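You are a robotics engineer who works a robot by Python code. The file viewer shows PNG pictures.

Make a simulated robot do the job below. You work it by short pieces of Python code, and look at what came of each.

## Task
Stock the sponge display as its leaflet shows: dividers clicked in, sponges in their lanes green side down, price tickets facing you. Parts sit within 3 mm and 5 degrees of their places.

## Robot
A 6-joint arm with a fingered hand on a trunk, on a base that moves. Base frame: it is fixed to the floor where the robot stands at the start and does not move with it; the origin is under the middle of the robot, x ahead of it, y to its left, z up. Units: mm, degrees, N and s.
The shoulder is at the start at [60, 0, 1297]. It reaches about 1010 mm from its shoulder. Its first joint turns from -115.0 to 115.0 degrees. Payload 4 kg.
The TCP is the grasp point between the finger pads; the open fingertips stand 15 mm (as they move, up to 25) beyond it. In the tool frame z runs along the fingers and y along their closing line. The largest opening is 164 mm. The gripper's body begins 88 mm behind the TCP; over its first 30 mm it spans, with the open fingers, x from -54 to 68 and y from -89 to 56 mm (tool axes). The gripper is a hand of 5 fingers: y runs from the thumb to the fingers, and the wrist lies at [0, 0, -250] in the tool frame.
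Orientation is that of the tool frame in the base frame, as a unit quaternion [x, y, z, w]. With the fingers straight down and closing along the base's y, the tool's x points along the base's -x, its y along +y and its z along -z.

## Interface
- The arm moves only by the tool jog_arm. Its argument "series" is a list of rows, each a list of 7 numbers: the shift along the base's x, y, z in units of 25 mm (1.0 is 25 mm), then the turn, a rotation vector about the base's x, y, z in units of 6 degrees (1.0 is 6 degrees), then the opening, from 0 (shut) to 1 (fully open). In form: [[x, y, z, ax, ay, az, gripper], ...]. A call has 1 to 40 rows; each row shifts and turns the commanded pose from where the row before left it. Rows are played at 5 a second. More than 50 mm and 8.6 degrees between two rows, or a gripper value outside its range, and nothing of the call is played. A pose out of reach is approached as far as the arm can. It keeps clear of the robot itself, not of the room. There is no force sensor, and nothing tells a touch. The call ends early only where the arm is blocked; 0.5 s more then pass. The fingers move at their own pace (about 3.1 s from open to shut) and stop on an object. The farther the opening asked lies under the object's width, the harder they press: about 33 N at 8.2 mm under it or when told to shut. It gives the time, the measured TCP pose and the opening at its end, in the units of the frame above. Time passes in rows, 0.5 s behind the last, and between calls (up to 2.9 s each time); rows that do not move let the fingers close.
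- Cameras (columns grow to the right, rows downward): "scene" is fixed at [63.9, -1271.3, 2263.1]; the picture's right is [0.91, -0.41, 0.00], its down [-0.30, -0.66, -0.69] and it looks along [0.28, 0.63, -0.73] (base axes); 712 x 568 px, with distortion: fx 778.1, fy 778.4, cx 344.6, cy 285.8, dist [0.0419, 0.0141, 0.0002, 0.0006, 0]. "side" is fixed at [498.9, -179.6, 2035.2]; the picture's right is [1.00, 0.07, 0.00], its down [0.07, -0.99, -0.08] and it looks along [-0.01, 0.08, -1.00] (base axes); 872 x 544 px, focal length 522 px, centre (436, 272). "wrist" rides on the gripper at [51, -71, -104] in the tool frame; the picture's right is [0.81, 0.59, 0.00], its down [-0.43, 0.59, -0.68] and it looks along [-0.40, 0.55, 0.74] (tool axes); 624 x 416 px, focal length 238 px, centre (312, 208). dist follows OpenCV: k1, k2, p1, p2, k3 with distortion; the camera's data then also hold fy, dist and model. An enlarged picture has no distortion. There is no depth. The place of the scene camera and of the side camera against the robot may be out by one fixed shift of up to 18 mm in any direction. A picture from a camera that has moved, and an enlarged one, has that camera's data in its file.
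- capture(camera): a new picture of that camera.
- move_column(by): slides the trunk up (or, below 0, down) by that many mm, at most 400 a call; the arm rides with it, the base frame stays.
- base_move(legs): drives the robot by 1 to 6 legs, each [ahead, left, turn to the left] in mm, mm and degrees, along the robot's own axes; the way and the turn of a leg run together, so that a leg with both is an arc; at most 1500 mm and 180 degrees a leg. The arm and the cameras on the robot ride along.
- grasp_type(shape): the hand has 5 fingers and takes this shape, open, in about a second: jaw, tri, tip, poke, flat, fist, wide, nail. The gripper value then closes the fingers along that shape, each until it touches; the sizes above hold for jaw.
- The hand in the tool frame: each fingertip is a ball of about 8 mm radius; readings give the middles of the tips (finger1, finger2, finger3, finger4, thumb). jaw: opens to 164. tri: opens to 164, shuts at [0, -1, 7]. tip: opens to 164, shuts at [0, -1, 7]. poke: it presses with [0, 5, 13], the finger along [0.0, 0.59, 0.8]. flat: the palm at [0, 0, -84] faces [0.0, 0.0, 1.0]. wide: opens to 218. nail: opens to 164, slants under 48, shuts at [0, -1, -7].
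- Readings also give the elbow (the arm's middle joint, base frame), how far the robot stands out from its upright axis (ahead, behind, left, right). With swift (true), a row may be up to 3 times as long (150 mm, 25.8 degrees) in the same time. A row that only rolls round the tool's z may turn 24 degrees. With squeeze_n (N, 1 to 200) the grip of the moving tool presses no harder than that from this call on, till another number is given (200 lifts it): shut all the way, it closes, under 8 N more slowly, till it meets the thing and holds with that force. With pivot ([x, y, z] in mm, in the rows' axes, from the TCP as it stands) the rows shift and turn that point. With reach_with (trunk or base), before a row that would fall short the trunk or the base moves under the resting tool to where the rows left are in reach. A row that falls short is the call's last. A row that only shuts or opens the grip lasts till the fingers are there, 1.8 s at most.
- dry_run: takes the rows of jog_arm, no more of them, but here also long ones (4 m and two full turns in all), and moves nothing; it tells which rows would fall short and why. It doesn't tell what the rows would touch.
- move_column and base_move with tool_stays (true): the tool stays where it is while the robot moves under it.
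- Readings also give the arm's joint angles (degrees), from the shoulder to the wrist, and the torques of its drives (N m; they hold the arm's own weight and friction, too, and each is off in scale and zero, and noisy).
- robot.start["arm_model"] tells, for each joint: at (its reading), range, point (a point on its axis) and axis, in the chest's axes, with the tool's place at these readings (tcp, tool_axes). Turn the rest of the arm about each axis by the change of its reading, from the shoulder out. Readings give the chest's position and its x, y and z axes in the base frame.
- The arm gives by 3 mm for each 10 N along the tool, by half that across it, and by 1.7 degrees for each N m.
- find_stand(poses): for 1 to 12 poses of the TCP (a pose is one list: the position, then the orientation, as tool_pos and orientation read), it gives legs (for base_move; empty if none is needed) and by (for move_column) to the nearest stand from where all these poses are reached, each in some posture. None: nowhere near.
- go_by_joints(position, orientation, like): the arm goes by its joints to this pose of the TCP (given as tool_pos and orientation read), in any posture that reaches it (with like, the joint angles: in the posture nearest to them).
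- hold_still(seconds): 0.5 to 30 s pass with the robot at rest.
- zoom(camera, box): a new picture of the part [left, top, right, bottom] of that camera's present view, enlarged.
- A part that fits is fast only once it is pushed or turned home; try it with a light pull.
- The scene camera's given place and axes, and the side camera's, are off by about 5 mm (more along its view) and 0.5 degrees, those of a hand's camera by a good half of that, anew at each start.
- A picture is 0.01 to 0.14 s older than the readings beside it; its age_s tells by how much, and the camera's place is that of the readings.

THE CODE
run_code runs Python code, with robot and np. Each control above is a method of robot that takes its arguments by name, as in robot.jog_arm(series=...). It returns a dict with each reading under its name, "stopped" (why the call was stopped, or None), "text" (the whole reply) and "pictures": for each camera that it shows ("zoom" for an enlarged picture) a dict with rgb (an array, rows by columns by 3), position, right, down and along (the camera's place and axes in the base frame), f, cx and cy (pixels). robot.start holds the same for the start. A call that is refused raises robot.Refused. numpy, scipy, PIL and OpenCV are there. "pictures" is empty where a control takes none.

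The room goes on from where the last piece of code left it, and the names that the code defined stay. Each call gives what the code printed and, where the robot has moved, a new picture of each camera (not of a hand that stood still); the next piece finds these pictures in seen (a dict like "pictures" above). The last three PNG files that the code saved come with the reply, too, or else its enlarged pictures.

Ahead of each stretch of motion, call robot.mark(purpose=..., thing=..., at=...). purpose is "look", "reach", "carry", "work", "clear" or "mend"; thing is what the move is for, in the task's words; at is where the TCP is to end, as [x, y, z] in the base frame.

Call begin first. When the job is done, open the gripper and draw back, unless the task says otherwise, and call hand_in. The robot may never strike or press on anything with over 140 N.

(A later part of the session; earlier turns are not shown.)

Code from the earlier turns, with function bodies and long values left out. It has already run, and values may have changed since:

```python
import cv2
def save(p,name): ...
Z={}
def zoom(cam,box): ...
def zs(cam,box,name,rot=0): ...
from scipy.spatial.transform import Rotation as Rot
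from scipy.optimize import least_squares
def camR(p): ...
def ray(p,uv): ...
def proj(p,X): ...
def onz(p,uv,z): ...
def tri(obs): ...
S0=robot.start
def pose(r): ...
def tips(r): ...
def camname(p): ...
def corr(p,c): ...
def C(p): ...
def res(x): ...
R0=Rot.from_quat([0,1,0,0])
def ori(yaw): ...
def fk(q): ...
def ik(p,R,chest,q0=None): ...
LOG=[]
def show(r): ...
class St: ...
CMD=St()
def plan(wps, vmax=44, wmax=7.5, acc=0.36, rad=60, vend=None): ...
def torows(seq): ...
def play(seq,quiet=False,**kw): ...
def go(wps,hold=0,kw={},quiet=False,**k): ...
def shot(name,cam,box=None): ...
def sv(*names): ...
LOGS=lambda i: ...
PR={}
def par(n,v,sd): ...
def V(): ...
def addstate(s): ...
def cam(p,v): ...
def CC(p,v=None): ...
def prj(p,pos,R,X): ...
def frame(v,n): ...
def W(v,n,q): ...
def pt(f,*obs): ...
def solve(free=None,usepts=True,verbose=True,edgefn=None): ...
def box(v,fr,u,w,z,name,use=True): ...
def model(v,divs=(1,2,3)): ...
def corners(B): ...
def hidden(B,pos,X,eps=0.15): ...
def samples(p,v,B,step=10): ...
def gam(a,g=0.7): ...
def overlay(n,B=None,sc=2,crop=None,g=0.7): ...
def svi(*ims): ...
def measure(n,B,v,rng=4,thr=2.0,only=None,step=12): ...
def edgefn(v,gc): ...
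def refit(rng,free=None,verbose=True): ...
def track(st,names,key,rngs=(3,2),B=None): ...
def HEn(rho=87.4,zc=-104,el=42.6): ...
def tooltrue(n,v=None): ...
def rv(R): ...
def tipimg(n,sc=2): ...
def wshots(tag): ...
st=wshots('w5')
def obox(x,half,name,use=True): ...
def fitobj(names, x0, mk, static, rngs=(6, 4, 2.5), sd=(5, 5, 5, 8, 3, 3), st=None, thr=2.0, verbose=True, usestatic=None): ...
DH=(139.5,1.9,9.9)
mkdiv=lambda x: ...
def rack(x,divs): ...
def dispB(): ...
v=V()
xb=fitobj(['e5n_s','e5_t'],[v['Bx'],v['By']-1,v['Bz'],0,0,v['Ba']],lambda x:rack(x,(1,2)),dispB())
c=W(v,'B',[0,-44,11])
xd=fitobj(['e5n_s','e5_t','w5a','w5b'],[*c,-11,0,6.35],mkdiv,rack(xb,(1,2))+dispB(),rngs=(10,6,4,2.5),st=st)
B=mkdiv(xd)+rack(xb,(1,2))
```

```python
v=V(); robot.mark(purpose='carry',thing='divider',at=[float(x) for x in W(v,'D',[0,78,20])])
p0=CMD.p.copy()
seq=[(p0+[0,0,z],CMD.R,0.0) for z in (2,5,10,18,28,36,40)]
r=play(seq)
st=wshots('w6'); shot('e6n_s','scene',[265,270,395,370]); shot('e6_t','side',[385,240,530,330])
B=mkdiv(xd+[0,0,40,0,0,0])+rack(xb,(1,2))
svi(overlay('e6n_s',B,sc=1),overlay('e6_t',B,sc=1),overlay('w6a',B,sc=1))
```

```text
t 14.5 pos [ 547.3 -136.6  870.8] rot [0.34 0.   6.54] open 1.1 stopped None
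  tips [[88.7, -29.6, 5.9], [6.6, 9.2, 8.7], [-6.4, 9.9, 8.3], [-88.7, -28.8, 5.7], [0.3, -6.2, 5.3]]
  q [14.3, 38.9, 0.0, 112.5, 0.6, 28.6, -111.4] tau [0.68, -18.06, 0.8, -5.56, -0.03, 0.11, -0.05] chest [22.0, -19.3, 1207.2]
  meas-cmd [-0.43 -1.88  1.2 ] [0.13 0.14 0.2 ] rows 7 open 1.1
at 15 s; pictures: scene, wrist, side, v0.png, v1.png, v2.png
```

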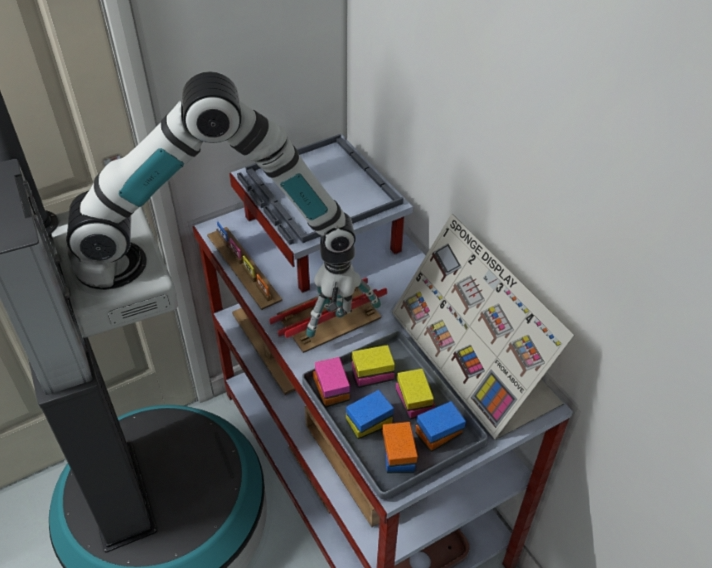

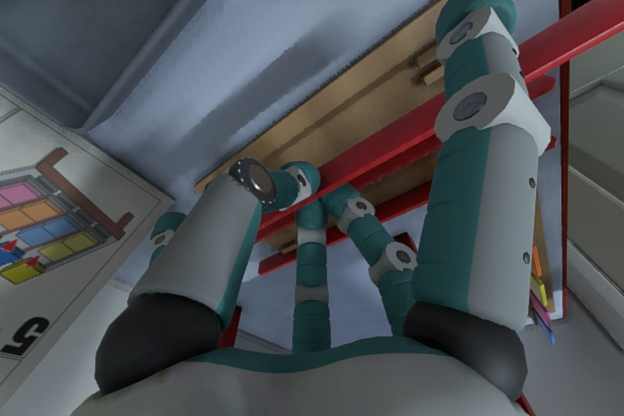

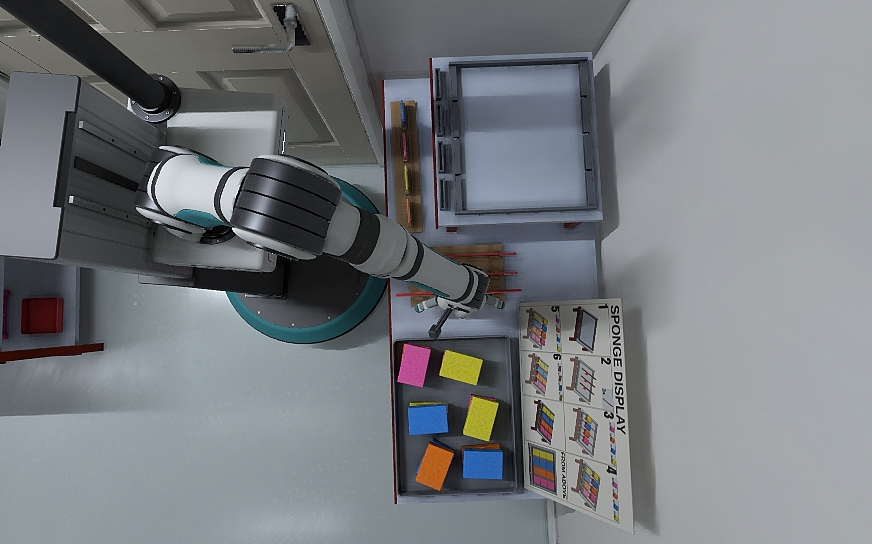

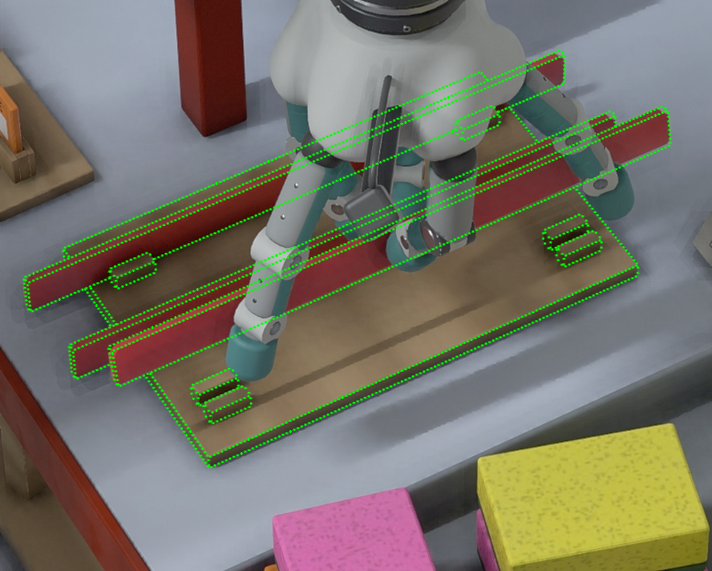

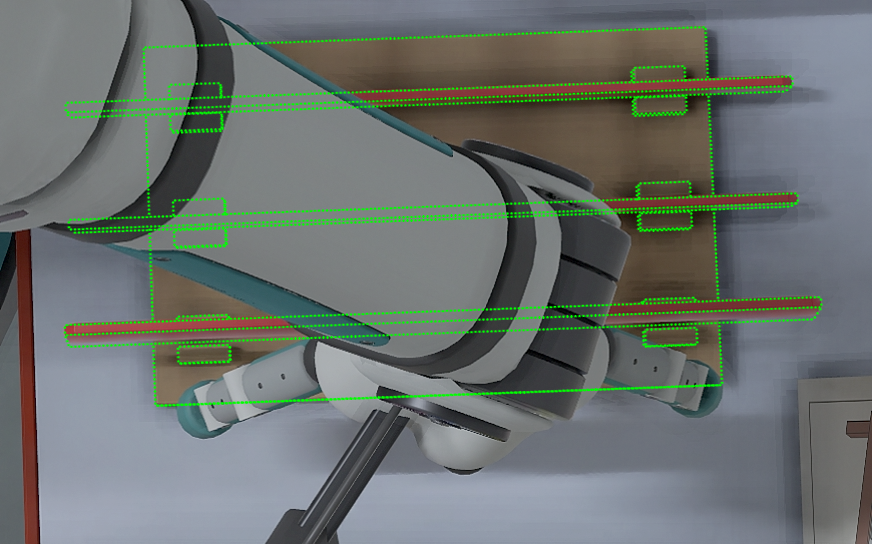

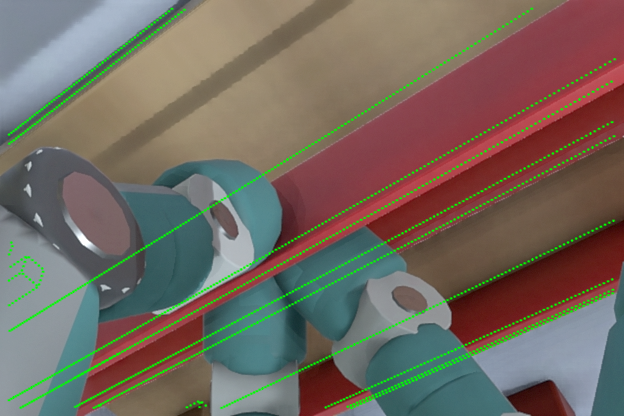

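```python
xd=fitobj(['e6n_s','e6_t','w6a','w6b'],xd+[0,0,40,0,0,0],mkdiv,rack(xb,(1,2))+dispB(),rngs=(14,8,4,2.5),st=st)
B=mkdiv(xd)+rack(xb,(1,2))
svi(overlay('e6n_s',B,sc=1),overlay('w6a',B,sc=1),overlay('w6b',B,sc=1))
pt_,Rt_=tooltrue('w6a'); print(pt_,rv(Rt_),pt_-CMD.p)
Rd=Rot.from_matrix(mkdiv(xd)[0]['R']); print('in tool',Rt_.inv().apply(xd[:3]-pt_),(Rd*(Rt_*R0.inv()).inv()).as_rotvec(degrees=True))
```

```text
fit [ 545.2  -137.24  859.75   -6.83   -0.43    6.2 ] sd [0.16 0.05 0.09 0.09 0.05 0.03] cam [ 0.66 -0.09 -3.88  0.43  0.11  0.06] {'e6n_s': 108, 'e6_t': 123, 'w6a': 101, 'w6b': 61} med 0.29
[ 546.45 -135.    866.68] [0.67 0.14 6.49] [-1.28 -0.28 -2.92]
in tool [ 1.48 -2.17  6.91] [-7.4  -1.36 -0.31]
at 15 s; pictures: v0.png, v1.png, v2.png
```

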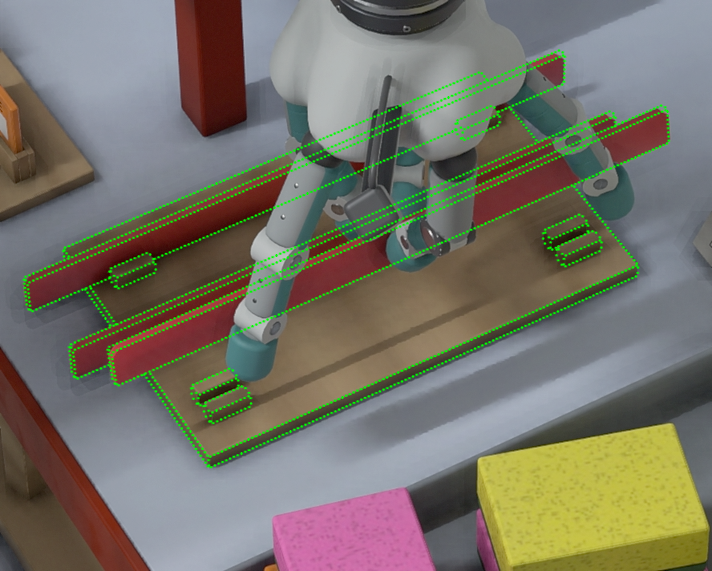

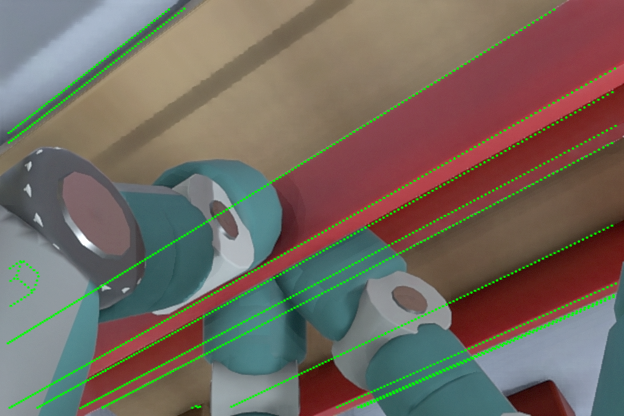

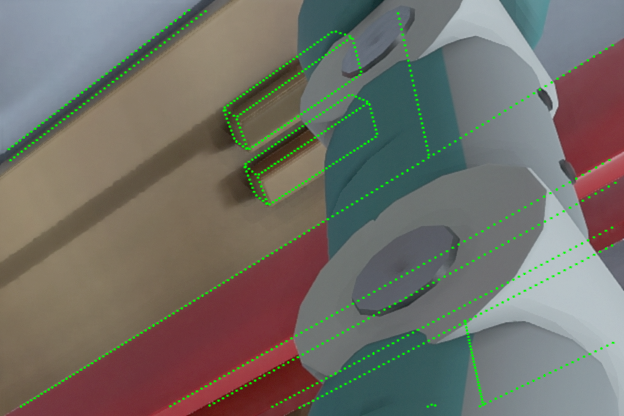

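```python
for roll in (-7,-11,-14):
    x=fitobj(['e6n_s','e6_t'],[545.2,-137.2,860,roll,-0.4,6.2],mkdiv,rack(xb,(1,2))+dispB(),rngs=(4,3,2))
def reset(st):
    for i in range(6): PR[f'n{st}_{i}'][0]=0
for roll in (-7,-10,-13):
    reset(st)
    fitobj(['w6a','w6b','w6c'],[*x[:3],roll,*x[4:]],mkdiv,rack(xb,(1,2))+dispB(),rngs=(8,5,2.5),st=st,sd=(.3,.3,.3,8,.1,.1))
svi(cv2.resize(gam(Z['w6a']['rgb']),None,fx=2,fy=2,interpolation=cv2.INTER_CUBIC),overlay('e6n_s',mkdiv(x),sc=2),overlay('e6_t',mkdiv(x),sc=2))
```

```text
fit [ 545.16 -137.45  860.01   -8.14   -0.46    6.21] sd [0.14 0.05 0.1  0.24 0.06 0.02] cam [] {'e6n_s': 102, 'e6_t': 118} med 0.33
fit [ 545.16 -137.45  860.     -8.15   -0.46    6.21] sd [0.14 0.05 0.1  0.24 0.06 0.02] cam [] {'e6n_s': 102, 'e6_t': 117} med 0.33
fit [ 545.16 -137.45  860.01   -8.15   -0.46    6.21] sd [0.14 0.05 0.1  0.24 0.06 0.02] cam [] {'e6n_s': 102, 'e6_t': 118} med 0.34
fit [ 545.16 -132.95  852.05   -9.76   -0.45    6.06] sd [0.3  0.34 0.52 0.28 0.1  0.07] cam [-2.15 -1.57 -4.33  0.89 -0.63 -0.56] {'w6a': 102, 'w6b': 60, 'w6c': 24} med 0.23
fit [ 545.16 -132.96  852.07   -9.76   -0.45    6.06] sd [0.3  0.33 0.52 0.28 0.1  0.07] cam [-2.15 -1.57 -4.32  0.89 -0.63 -0.57] {'w6a': 101, 'w6b': 61, 'w6c': 24} med 0.23
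fit [ 545.16 -132.91  852.     -9.79   -0.45    6.07] sd [0.3  0.34 0.52 0.28 0.1  0.07] cam [-2.16 -1.57 -4.33  0.89 -0.63 -0.56] {'w6a': 102, 'w6b': 59, 'w6c': 24} med 0.23
at 15 s; pictures: v0.png, v1.png, v2.png
```

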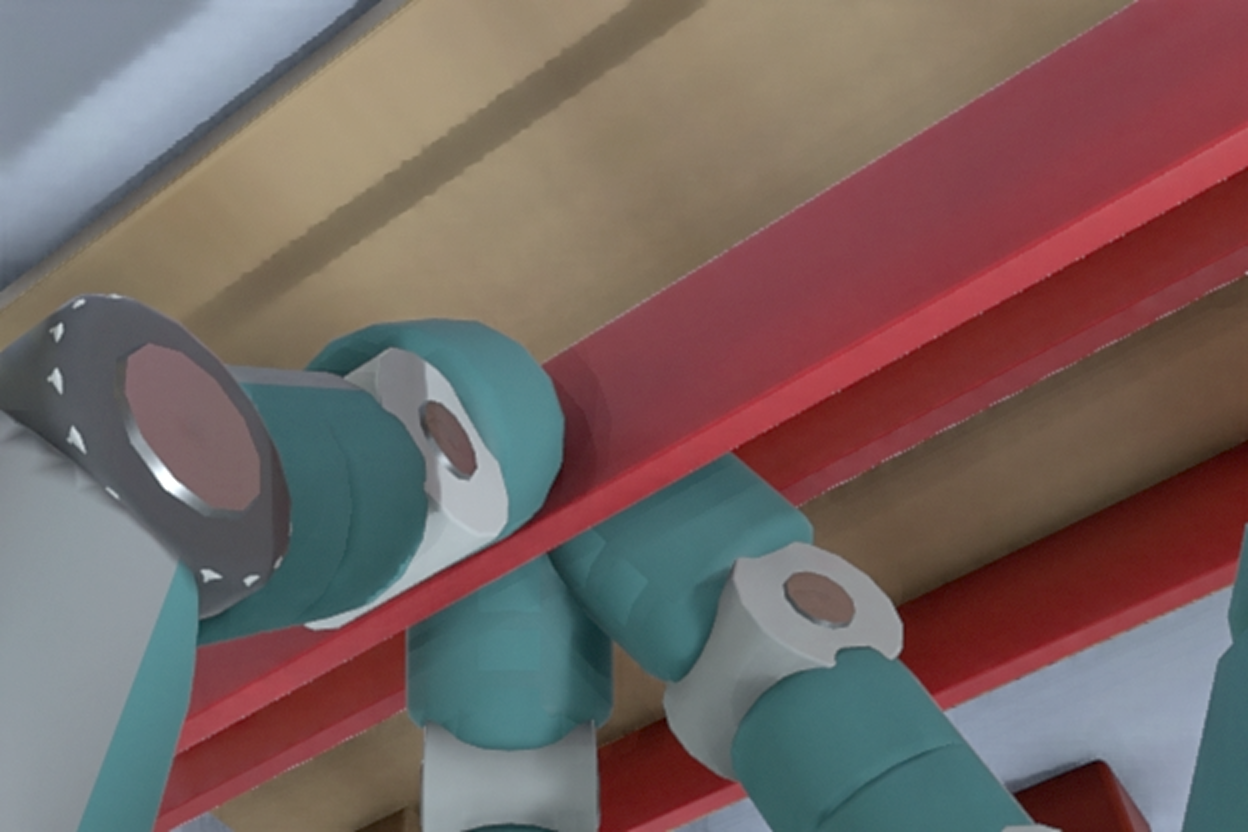

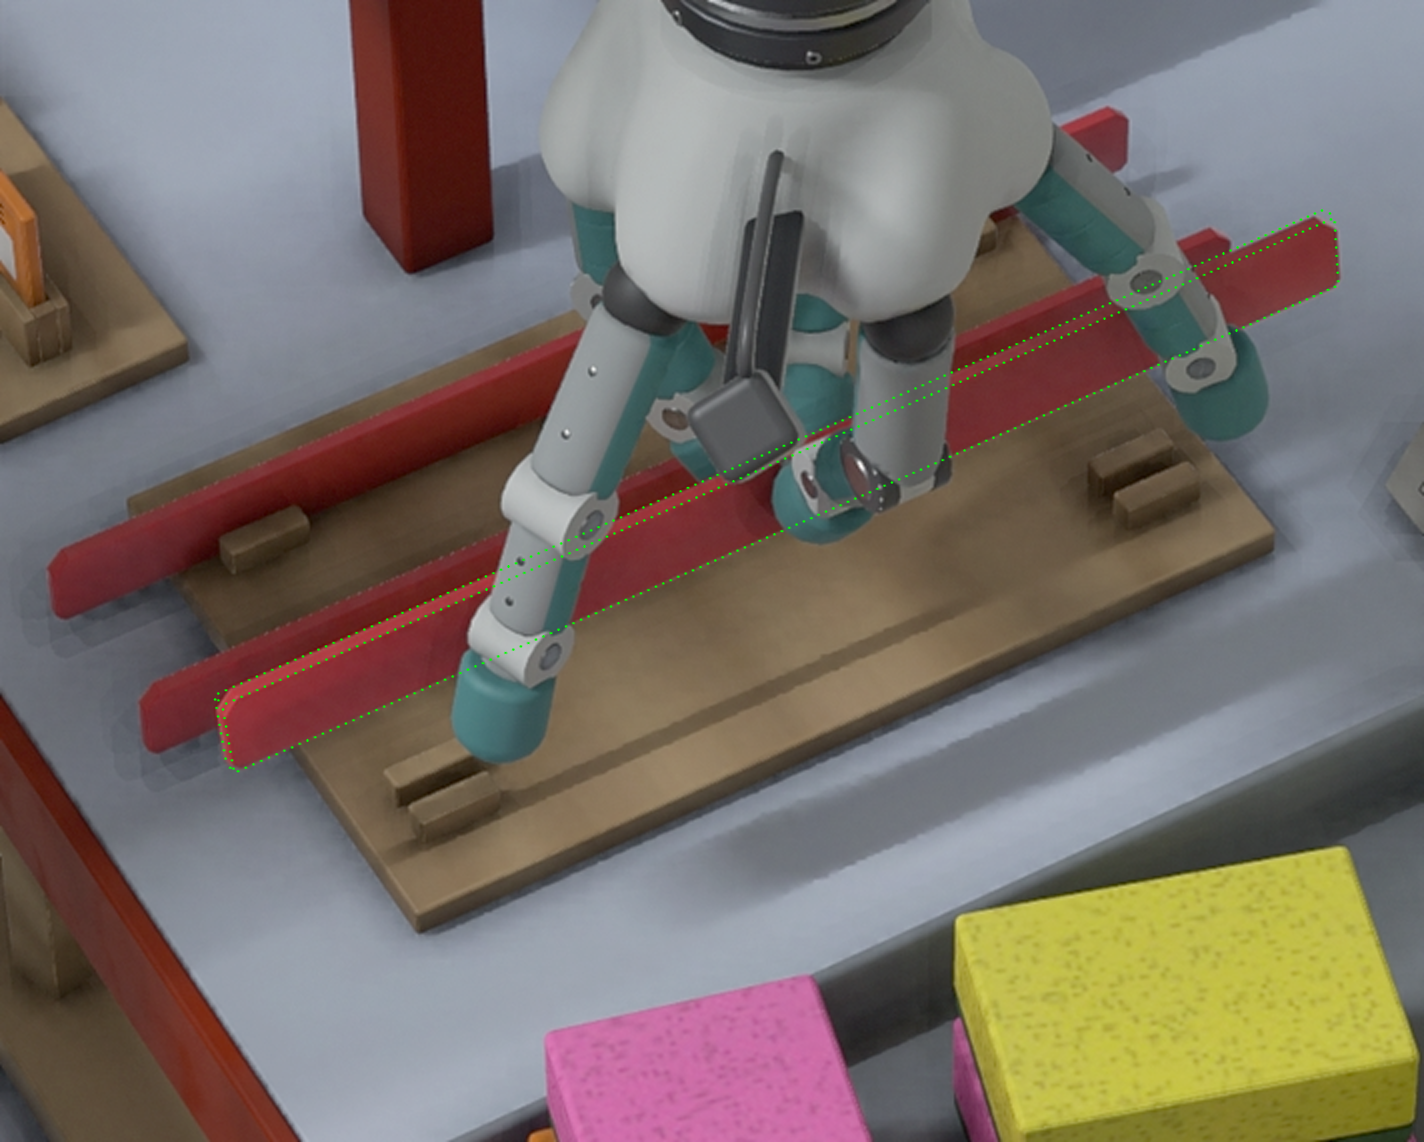

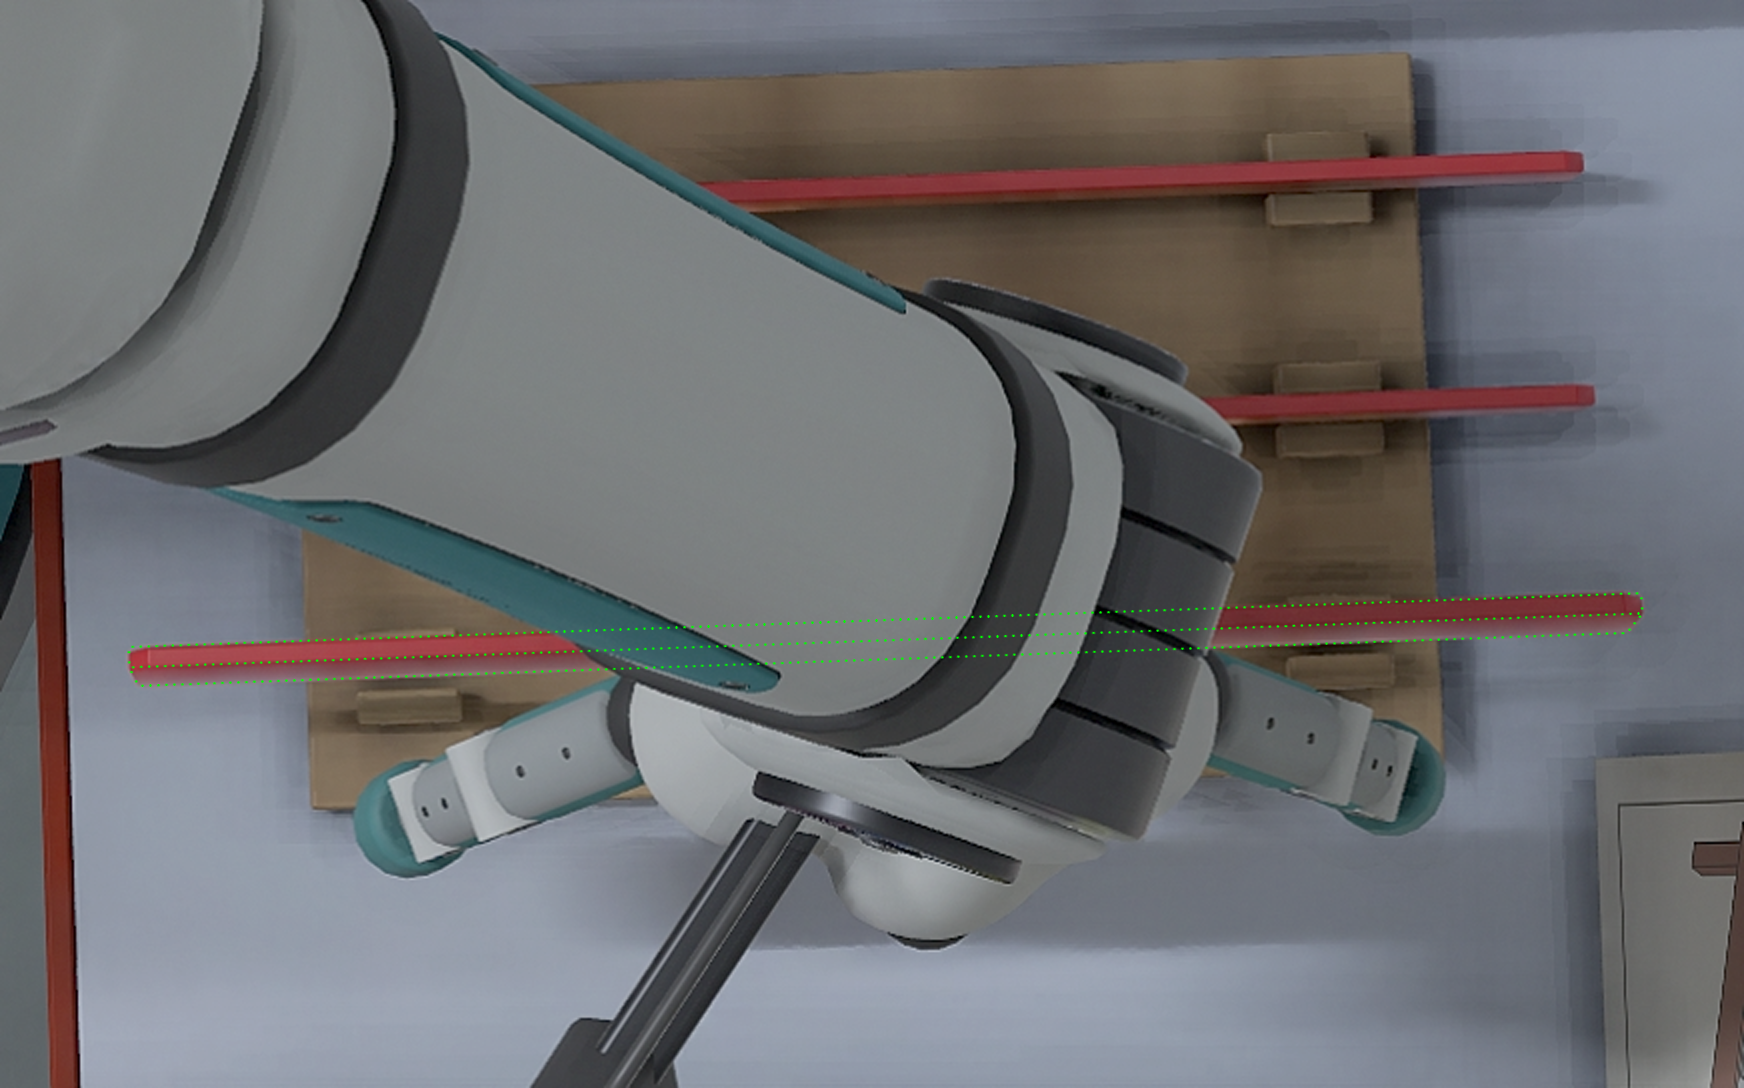

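```python
xd=x.copy()
def Rx(x): return Rot.from_euler('z',x[5],degrees=True)*Rot.from_euler('y',x[4],degrees=True)*Rot.from_euler('x',x[3],degrees=True)
def cmdfor(xnow,xgoal,ptcp=None):
    # commanded pose that brings the held thing from xnow to xgoal
    dR=Rx(xgoal)*Rx(xnow).inv(); ptcp=pose(LOG[-1])[0] if ptcp is None else ptcp
    return CMD.p+(np.array(xgoal[:3])+dR.apply(ptcp-np.array(xnow[:3]))-ptcp),dR*CMD.R
def Dgoal(u,w,z,roll=0): v=V(); return np.r_[W(v,'D',[u,w,z]),roll,0,v['Da']]
def inD(x): v=V(); o,R=frame(v,'D'); return np.r_[(x[:3]-o)@R,x[3],x[4],x[5]-v['Da']]
goal=Dgoal(0,78,31,-0.5); pc,Rc=cmdfor(xd,goal); print(pc,rv(Rc))
p0=CMD.p.copy()
r=go([([p0[0]+10,p0[1]+10,1045],None,0),([pc[0],pc[1],1045],Rc,0),(pc,Rc,0)],rad=[70,35],vmax=40,acc=0.28)
def divshots(tag,w):
    v=V();out=[]
    for cn,hw,hh in (('scene',59,47),('side',72,45)):
        base=CC(dict(S0['pictures'][cn],cam=cn,st=-1))
        for e,u in (('n',-95),('f',95)):
            c=proj(base,W(v,'D',[u,w,15]))[0]
            shot(f'{tag}{e}_{cn}',cn,[float(c[0]-hw),float(max(c[1]-hh,0)),float(c[0]+hw),float(max(c[1]-hh,0)+2*hh)]); out.append(f'{tag}{e}_{cn}')
    return out
st=wshots('w7'); N7=divshots('d7',78)
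B=mkdiv(goal)+dispB()
svi(np.hstack([overlay(n,B,sc=1) for n in N7[:2]]),np.hstack([overlay(n,B,sc=1) for n in N7[2:]]),overlay('w7',B))
```

```text
[ 642.79  271.49 1001.3 ] [7.82 0.74 6.5 ]
t 18.7 pos [642.2 271.4 996.9] rot [7.69 0.8  6.31] open 0.1 stopped None
  tips [[88.7, -29.6, 5.9], [6.6, 9.2, 8.7], [-6.4, 9.9, 8.3], [-88.7, -28.8, 5.7], [0.3, -6.2, 5.3]]
  q [-24.4, 41.9, 0.0, 82.5, 9.3, 53.8, -77.4] tau [0.53, -22.72, 0.94, -8.31, 0.14, -0.06, -0.01] chest [23.0, -17.5, 1206.9]
  meas-cmd [-0.59 -0.09 -4.4 ] [-0.14  0.07 -0.18] rows 18 open 0.1
at 19 s; pictures: scene, wrist, side, v0.png, v1.png, v2.png
```

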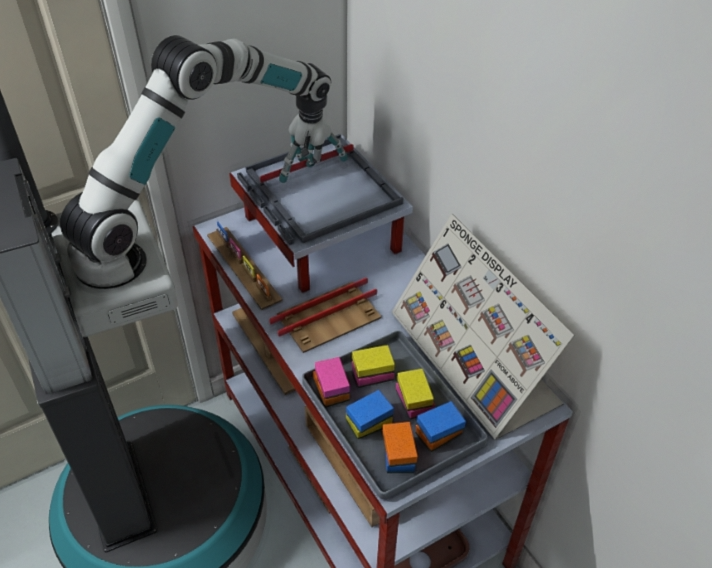

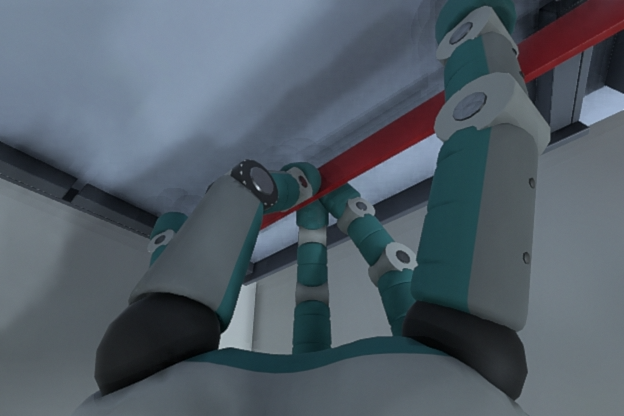

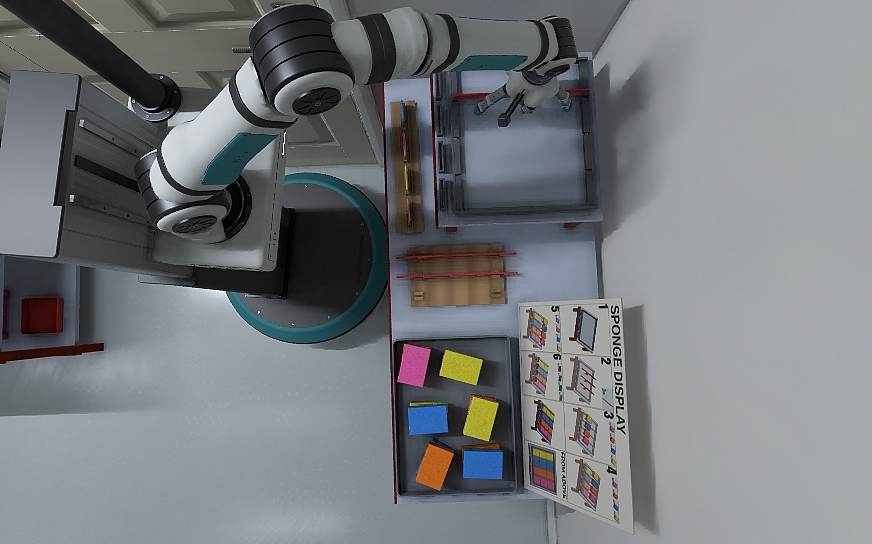

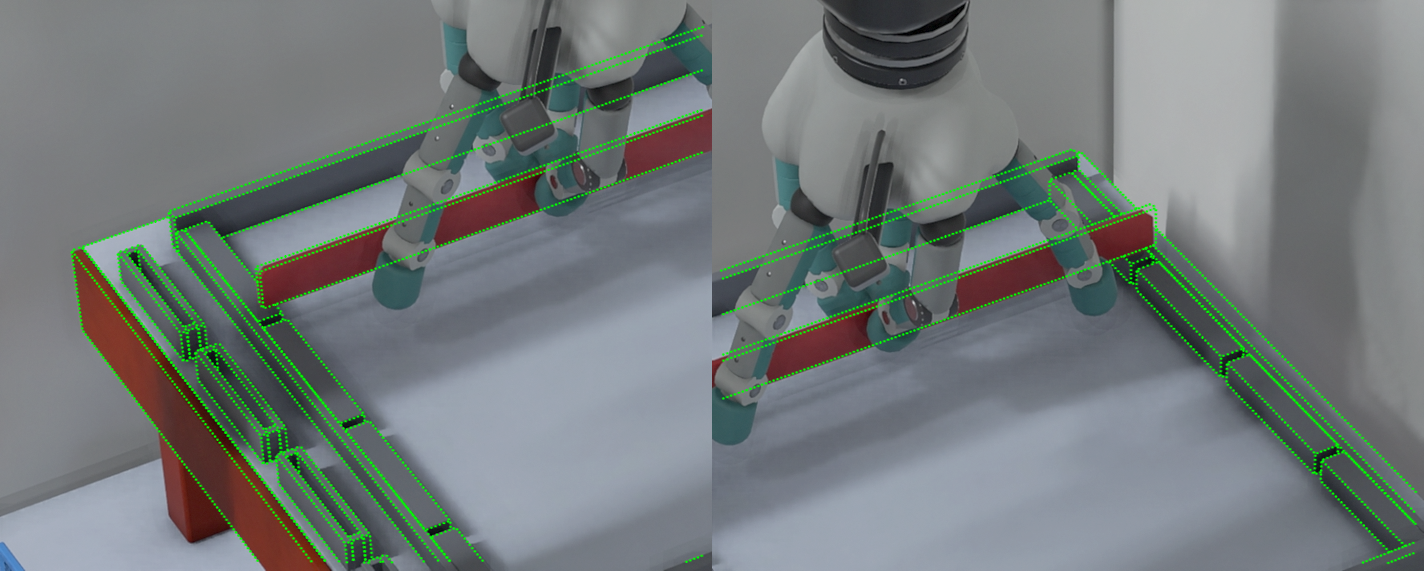

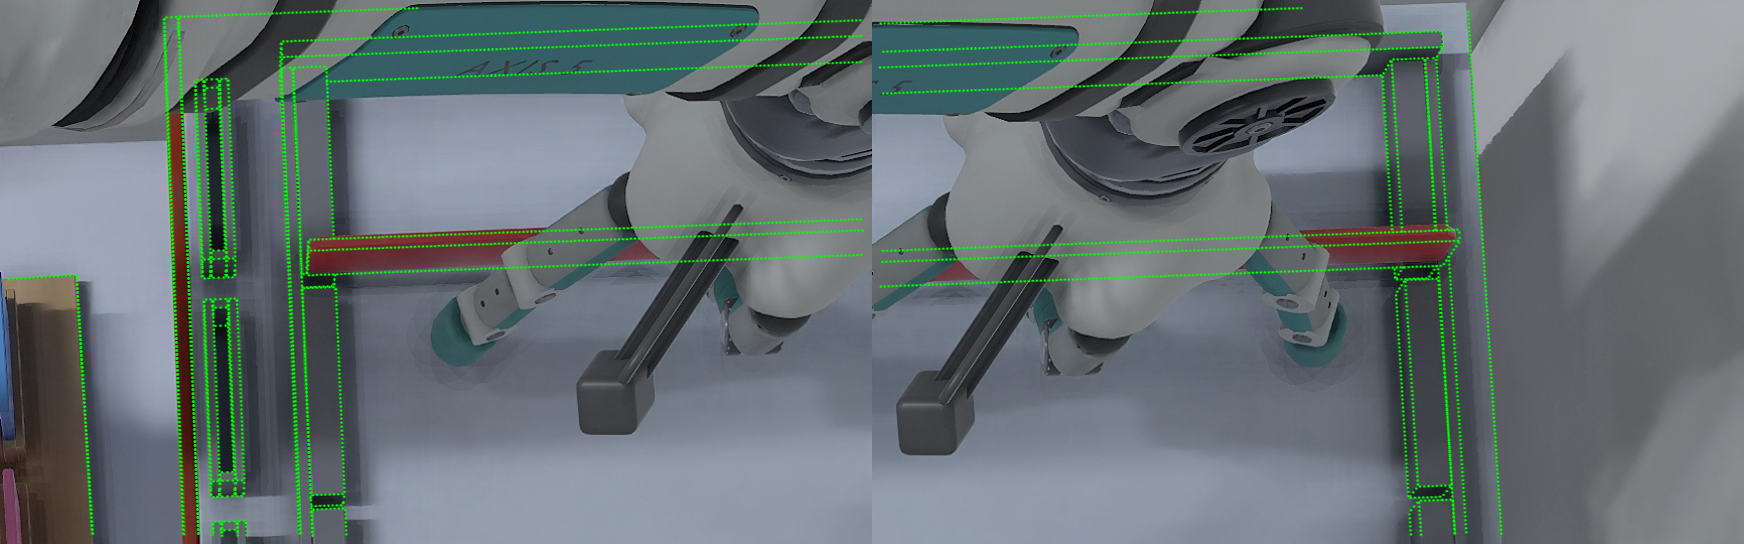

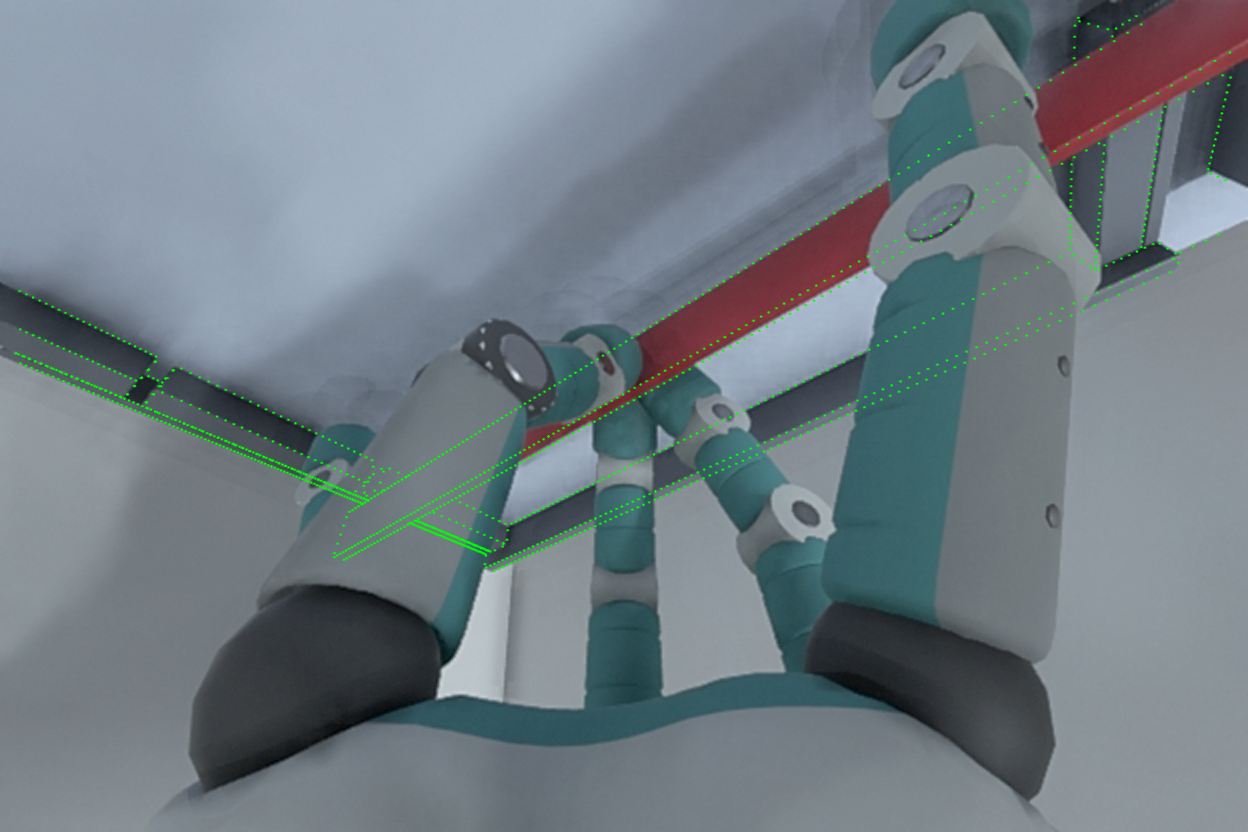

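```python
xd=fitobj(N7,goal+[0,1,-3,0,0,0],mkdiv,dispB(),rngs=(8,5,3,2)); print('in D',inD(xd))
B=mkdiv(xd)+dispB()
def endviews(N,x,sc=4,g=0.6):
    B=mkdiv(x)+dispB(); ims=[]
    for n in N:
        e=-133 if n.split('_')[0][-1]=='n' else 133
        c=proj(CC(n),x[:3]+Rx(x).apply([e,0,-6]))[0].astype(int)
        H,Wd=Z[n]['rgb'].shape[:2]; x0=int(np.clip(c[0]-70,0,Wd-140)); y0=int(np.clip(c[1]-55,0,H-110))
        ims.append(overlay(n,B,sc=sc,crop=[x0,y0,x0+140,y0+110],g=g))
    return np.vstack([np.hstack(ims[:2]),np.hstack(ims[2:])])
svi(endviews(N7,xd,5))
```

```text
fit [640.35 273.06 988.45  -1.08   0.35   6.78] sd [0.14 0.09 0.12 0.23 0.07 0.05] cam [] {'d7n_scene': 79, 'd7f_scene': 66, 'd7n_side': 66, 'd7f_side': 51} med 0.39
in D [ 0.69 80.83 27.71 -1.08  0.35  0.41]
at 19 s; pictures: v0.png
```

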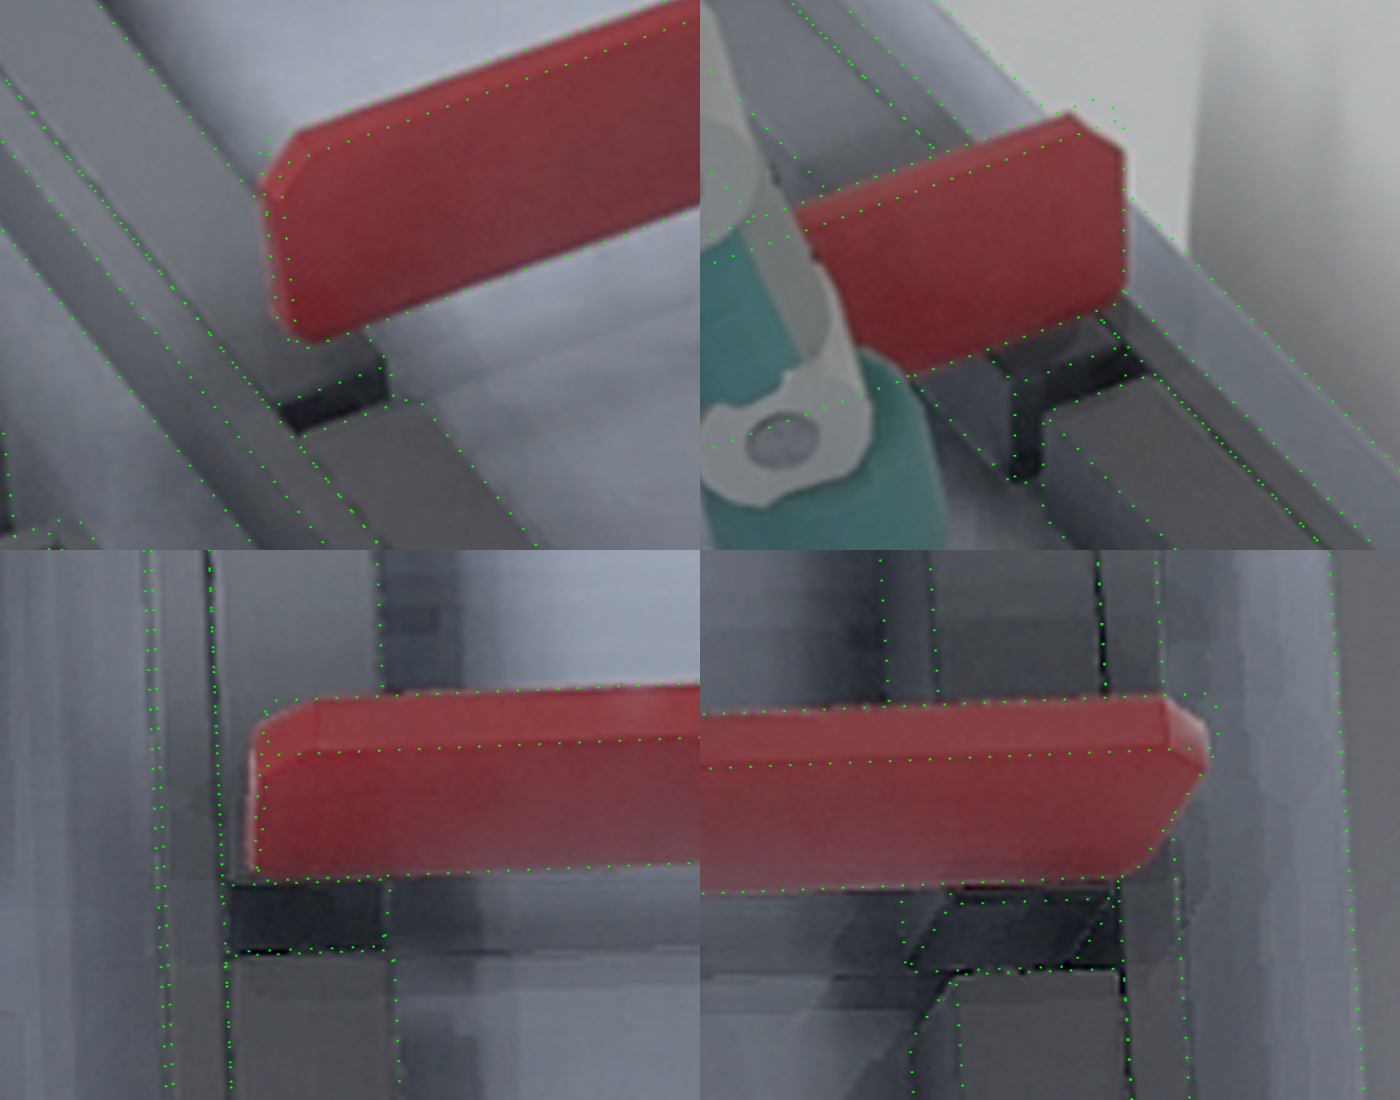

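```python
goal=Dgoal(0,78,24,-0.5); pc,Rc=cmdfor(xd,goal)
r=go([(pc,Rc,0)],vmax=3,acc=1,hold=1,quiet=True)
N=divshots('d8',78); xd=fitobj(N,goal,mkdiv,dispB(),rngs=(6,4,2.5,2)); print('in D',inD(xd))
svi(endviews(N,xd,4))
```

```text
meas-cmd [-0.96 -0.69 -2.88] [ 0.05  0.2  -0.36] rows 3 open 0.1
fit [638.98 269.19 985.47  -0.39   0.19   6.28] sd [0.11 0.09 0.12 0.24 0.08 0.05] cam [] {'d8n_scene': 80, 'd8f_scene': 64, 'd8n_side': 65, 'd8f_side': 54} med 0.43
in D [-1.1  77.14 24.73 -0.39  0.19 -0.09]
at 19 s; pictures: scene, wrist, side, v0.png
```

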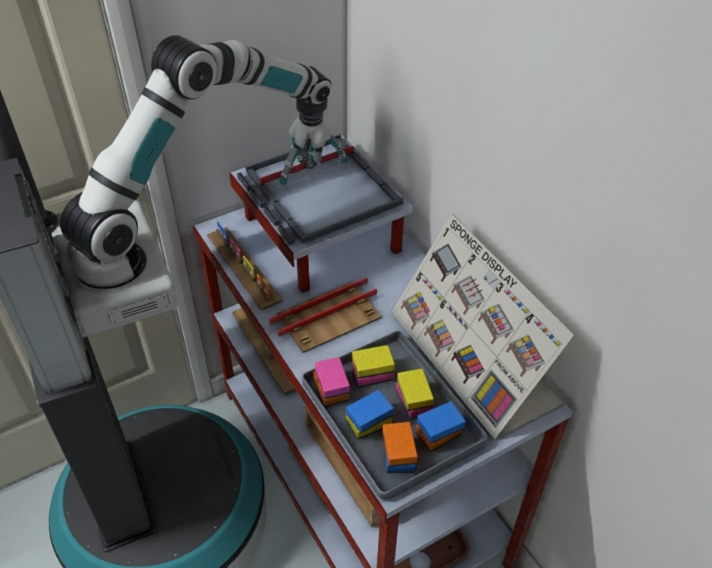

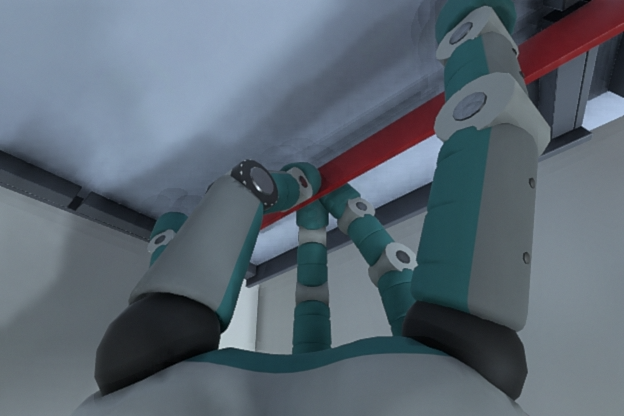

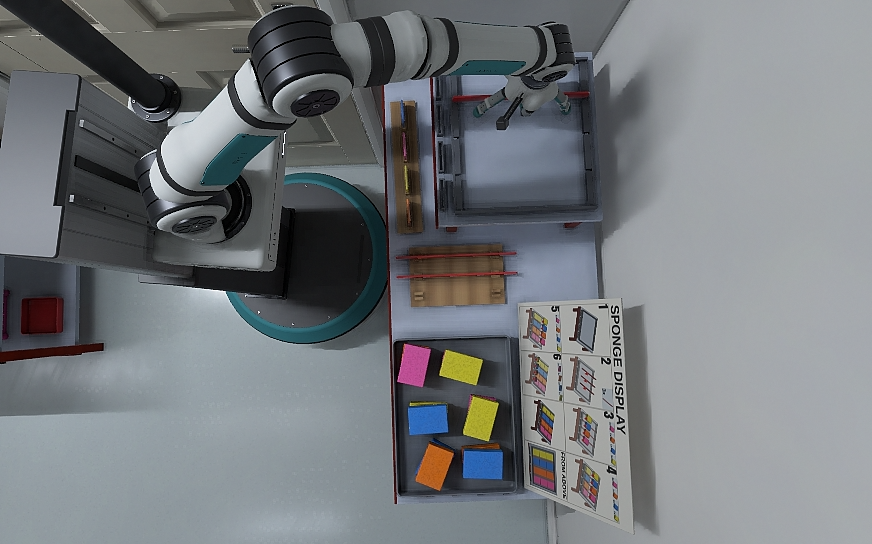

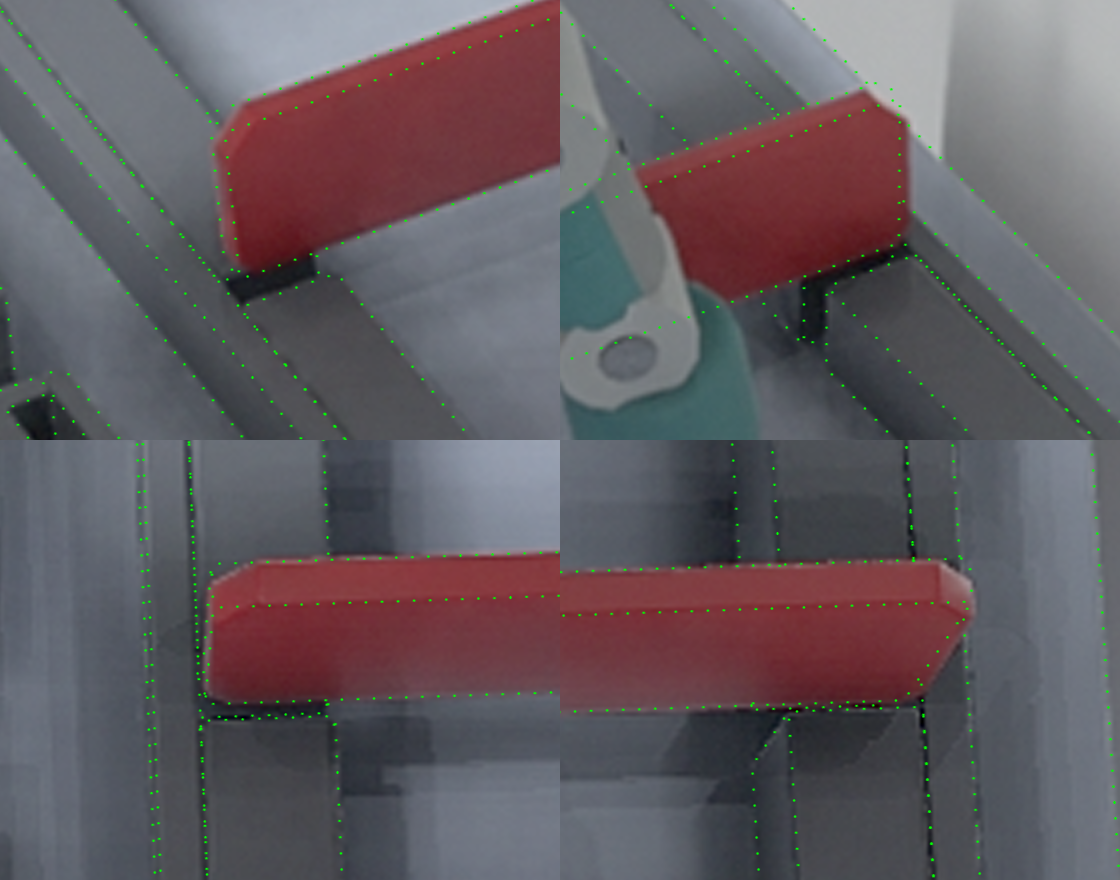

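```python
g1=Dgoal(-0.1,77.95,23.5,-0.4); g1[4]=0.1; p1,Rc=cmdfor(xd,g1)
seq=[(p1+[0,0,z],Rc,0.0) for z in (0,-0.7,-2,-3.3,-4.5)]
r=play(seq,quiet=True)
goal=Dgoal(0,78,19,-0.4)
N=divshots('d9',78); xd=fitobj(N,goal,mkdiv,dispB(),rngs=(6,4,2.5,2)); print('in D',inD(xd)); print(r['fingertips'],r['joint torques'])
svi(endviews(N,xd,4))
```

```text
meas-cmd [-1.06  1.89 -0.86] [ 0.06  0.17 -0.34] rows 5 open 0.1
fit [639.77 270.3  981.36  -2.    -1.51   6.08] sd [0.12 0.16 0.26 0.43 0.18 0.08] cam [] {'d9n_scene': 29, 'd9f_scene': 34, 'd9n_side': 45, 'd9f_side': 57} med 0.49
in D [-0.19 78.15 20.62 -2.   -1.51 -0.28]
[[88.7, -29.6, 5.9], [6.6, 9.2, 8.7], [-6.4, 9.9, 8.3], [-88.7, -28.8, 5.7], [0.3, -6.2, 5.3]] [0.17, -22.11, 0.92, -8.5, 0.11, -0.05, -0.02]
at 21 s; pictures: scene, wrist, side, v0.png
```

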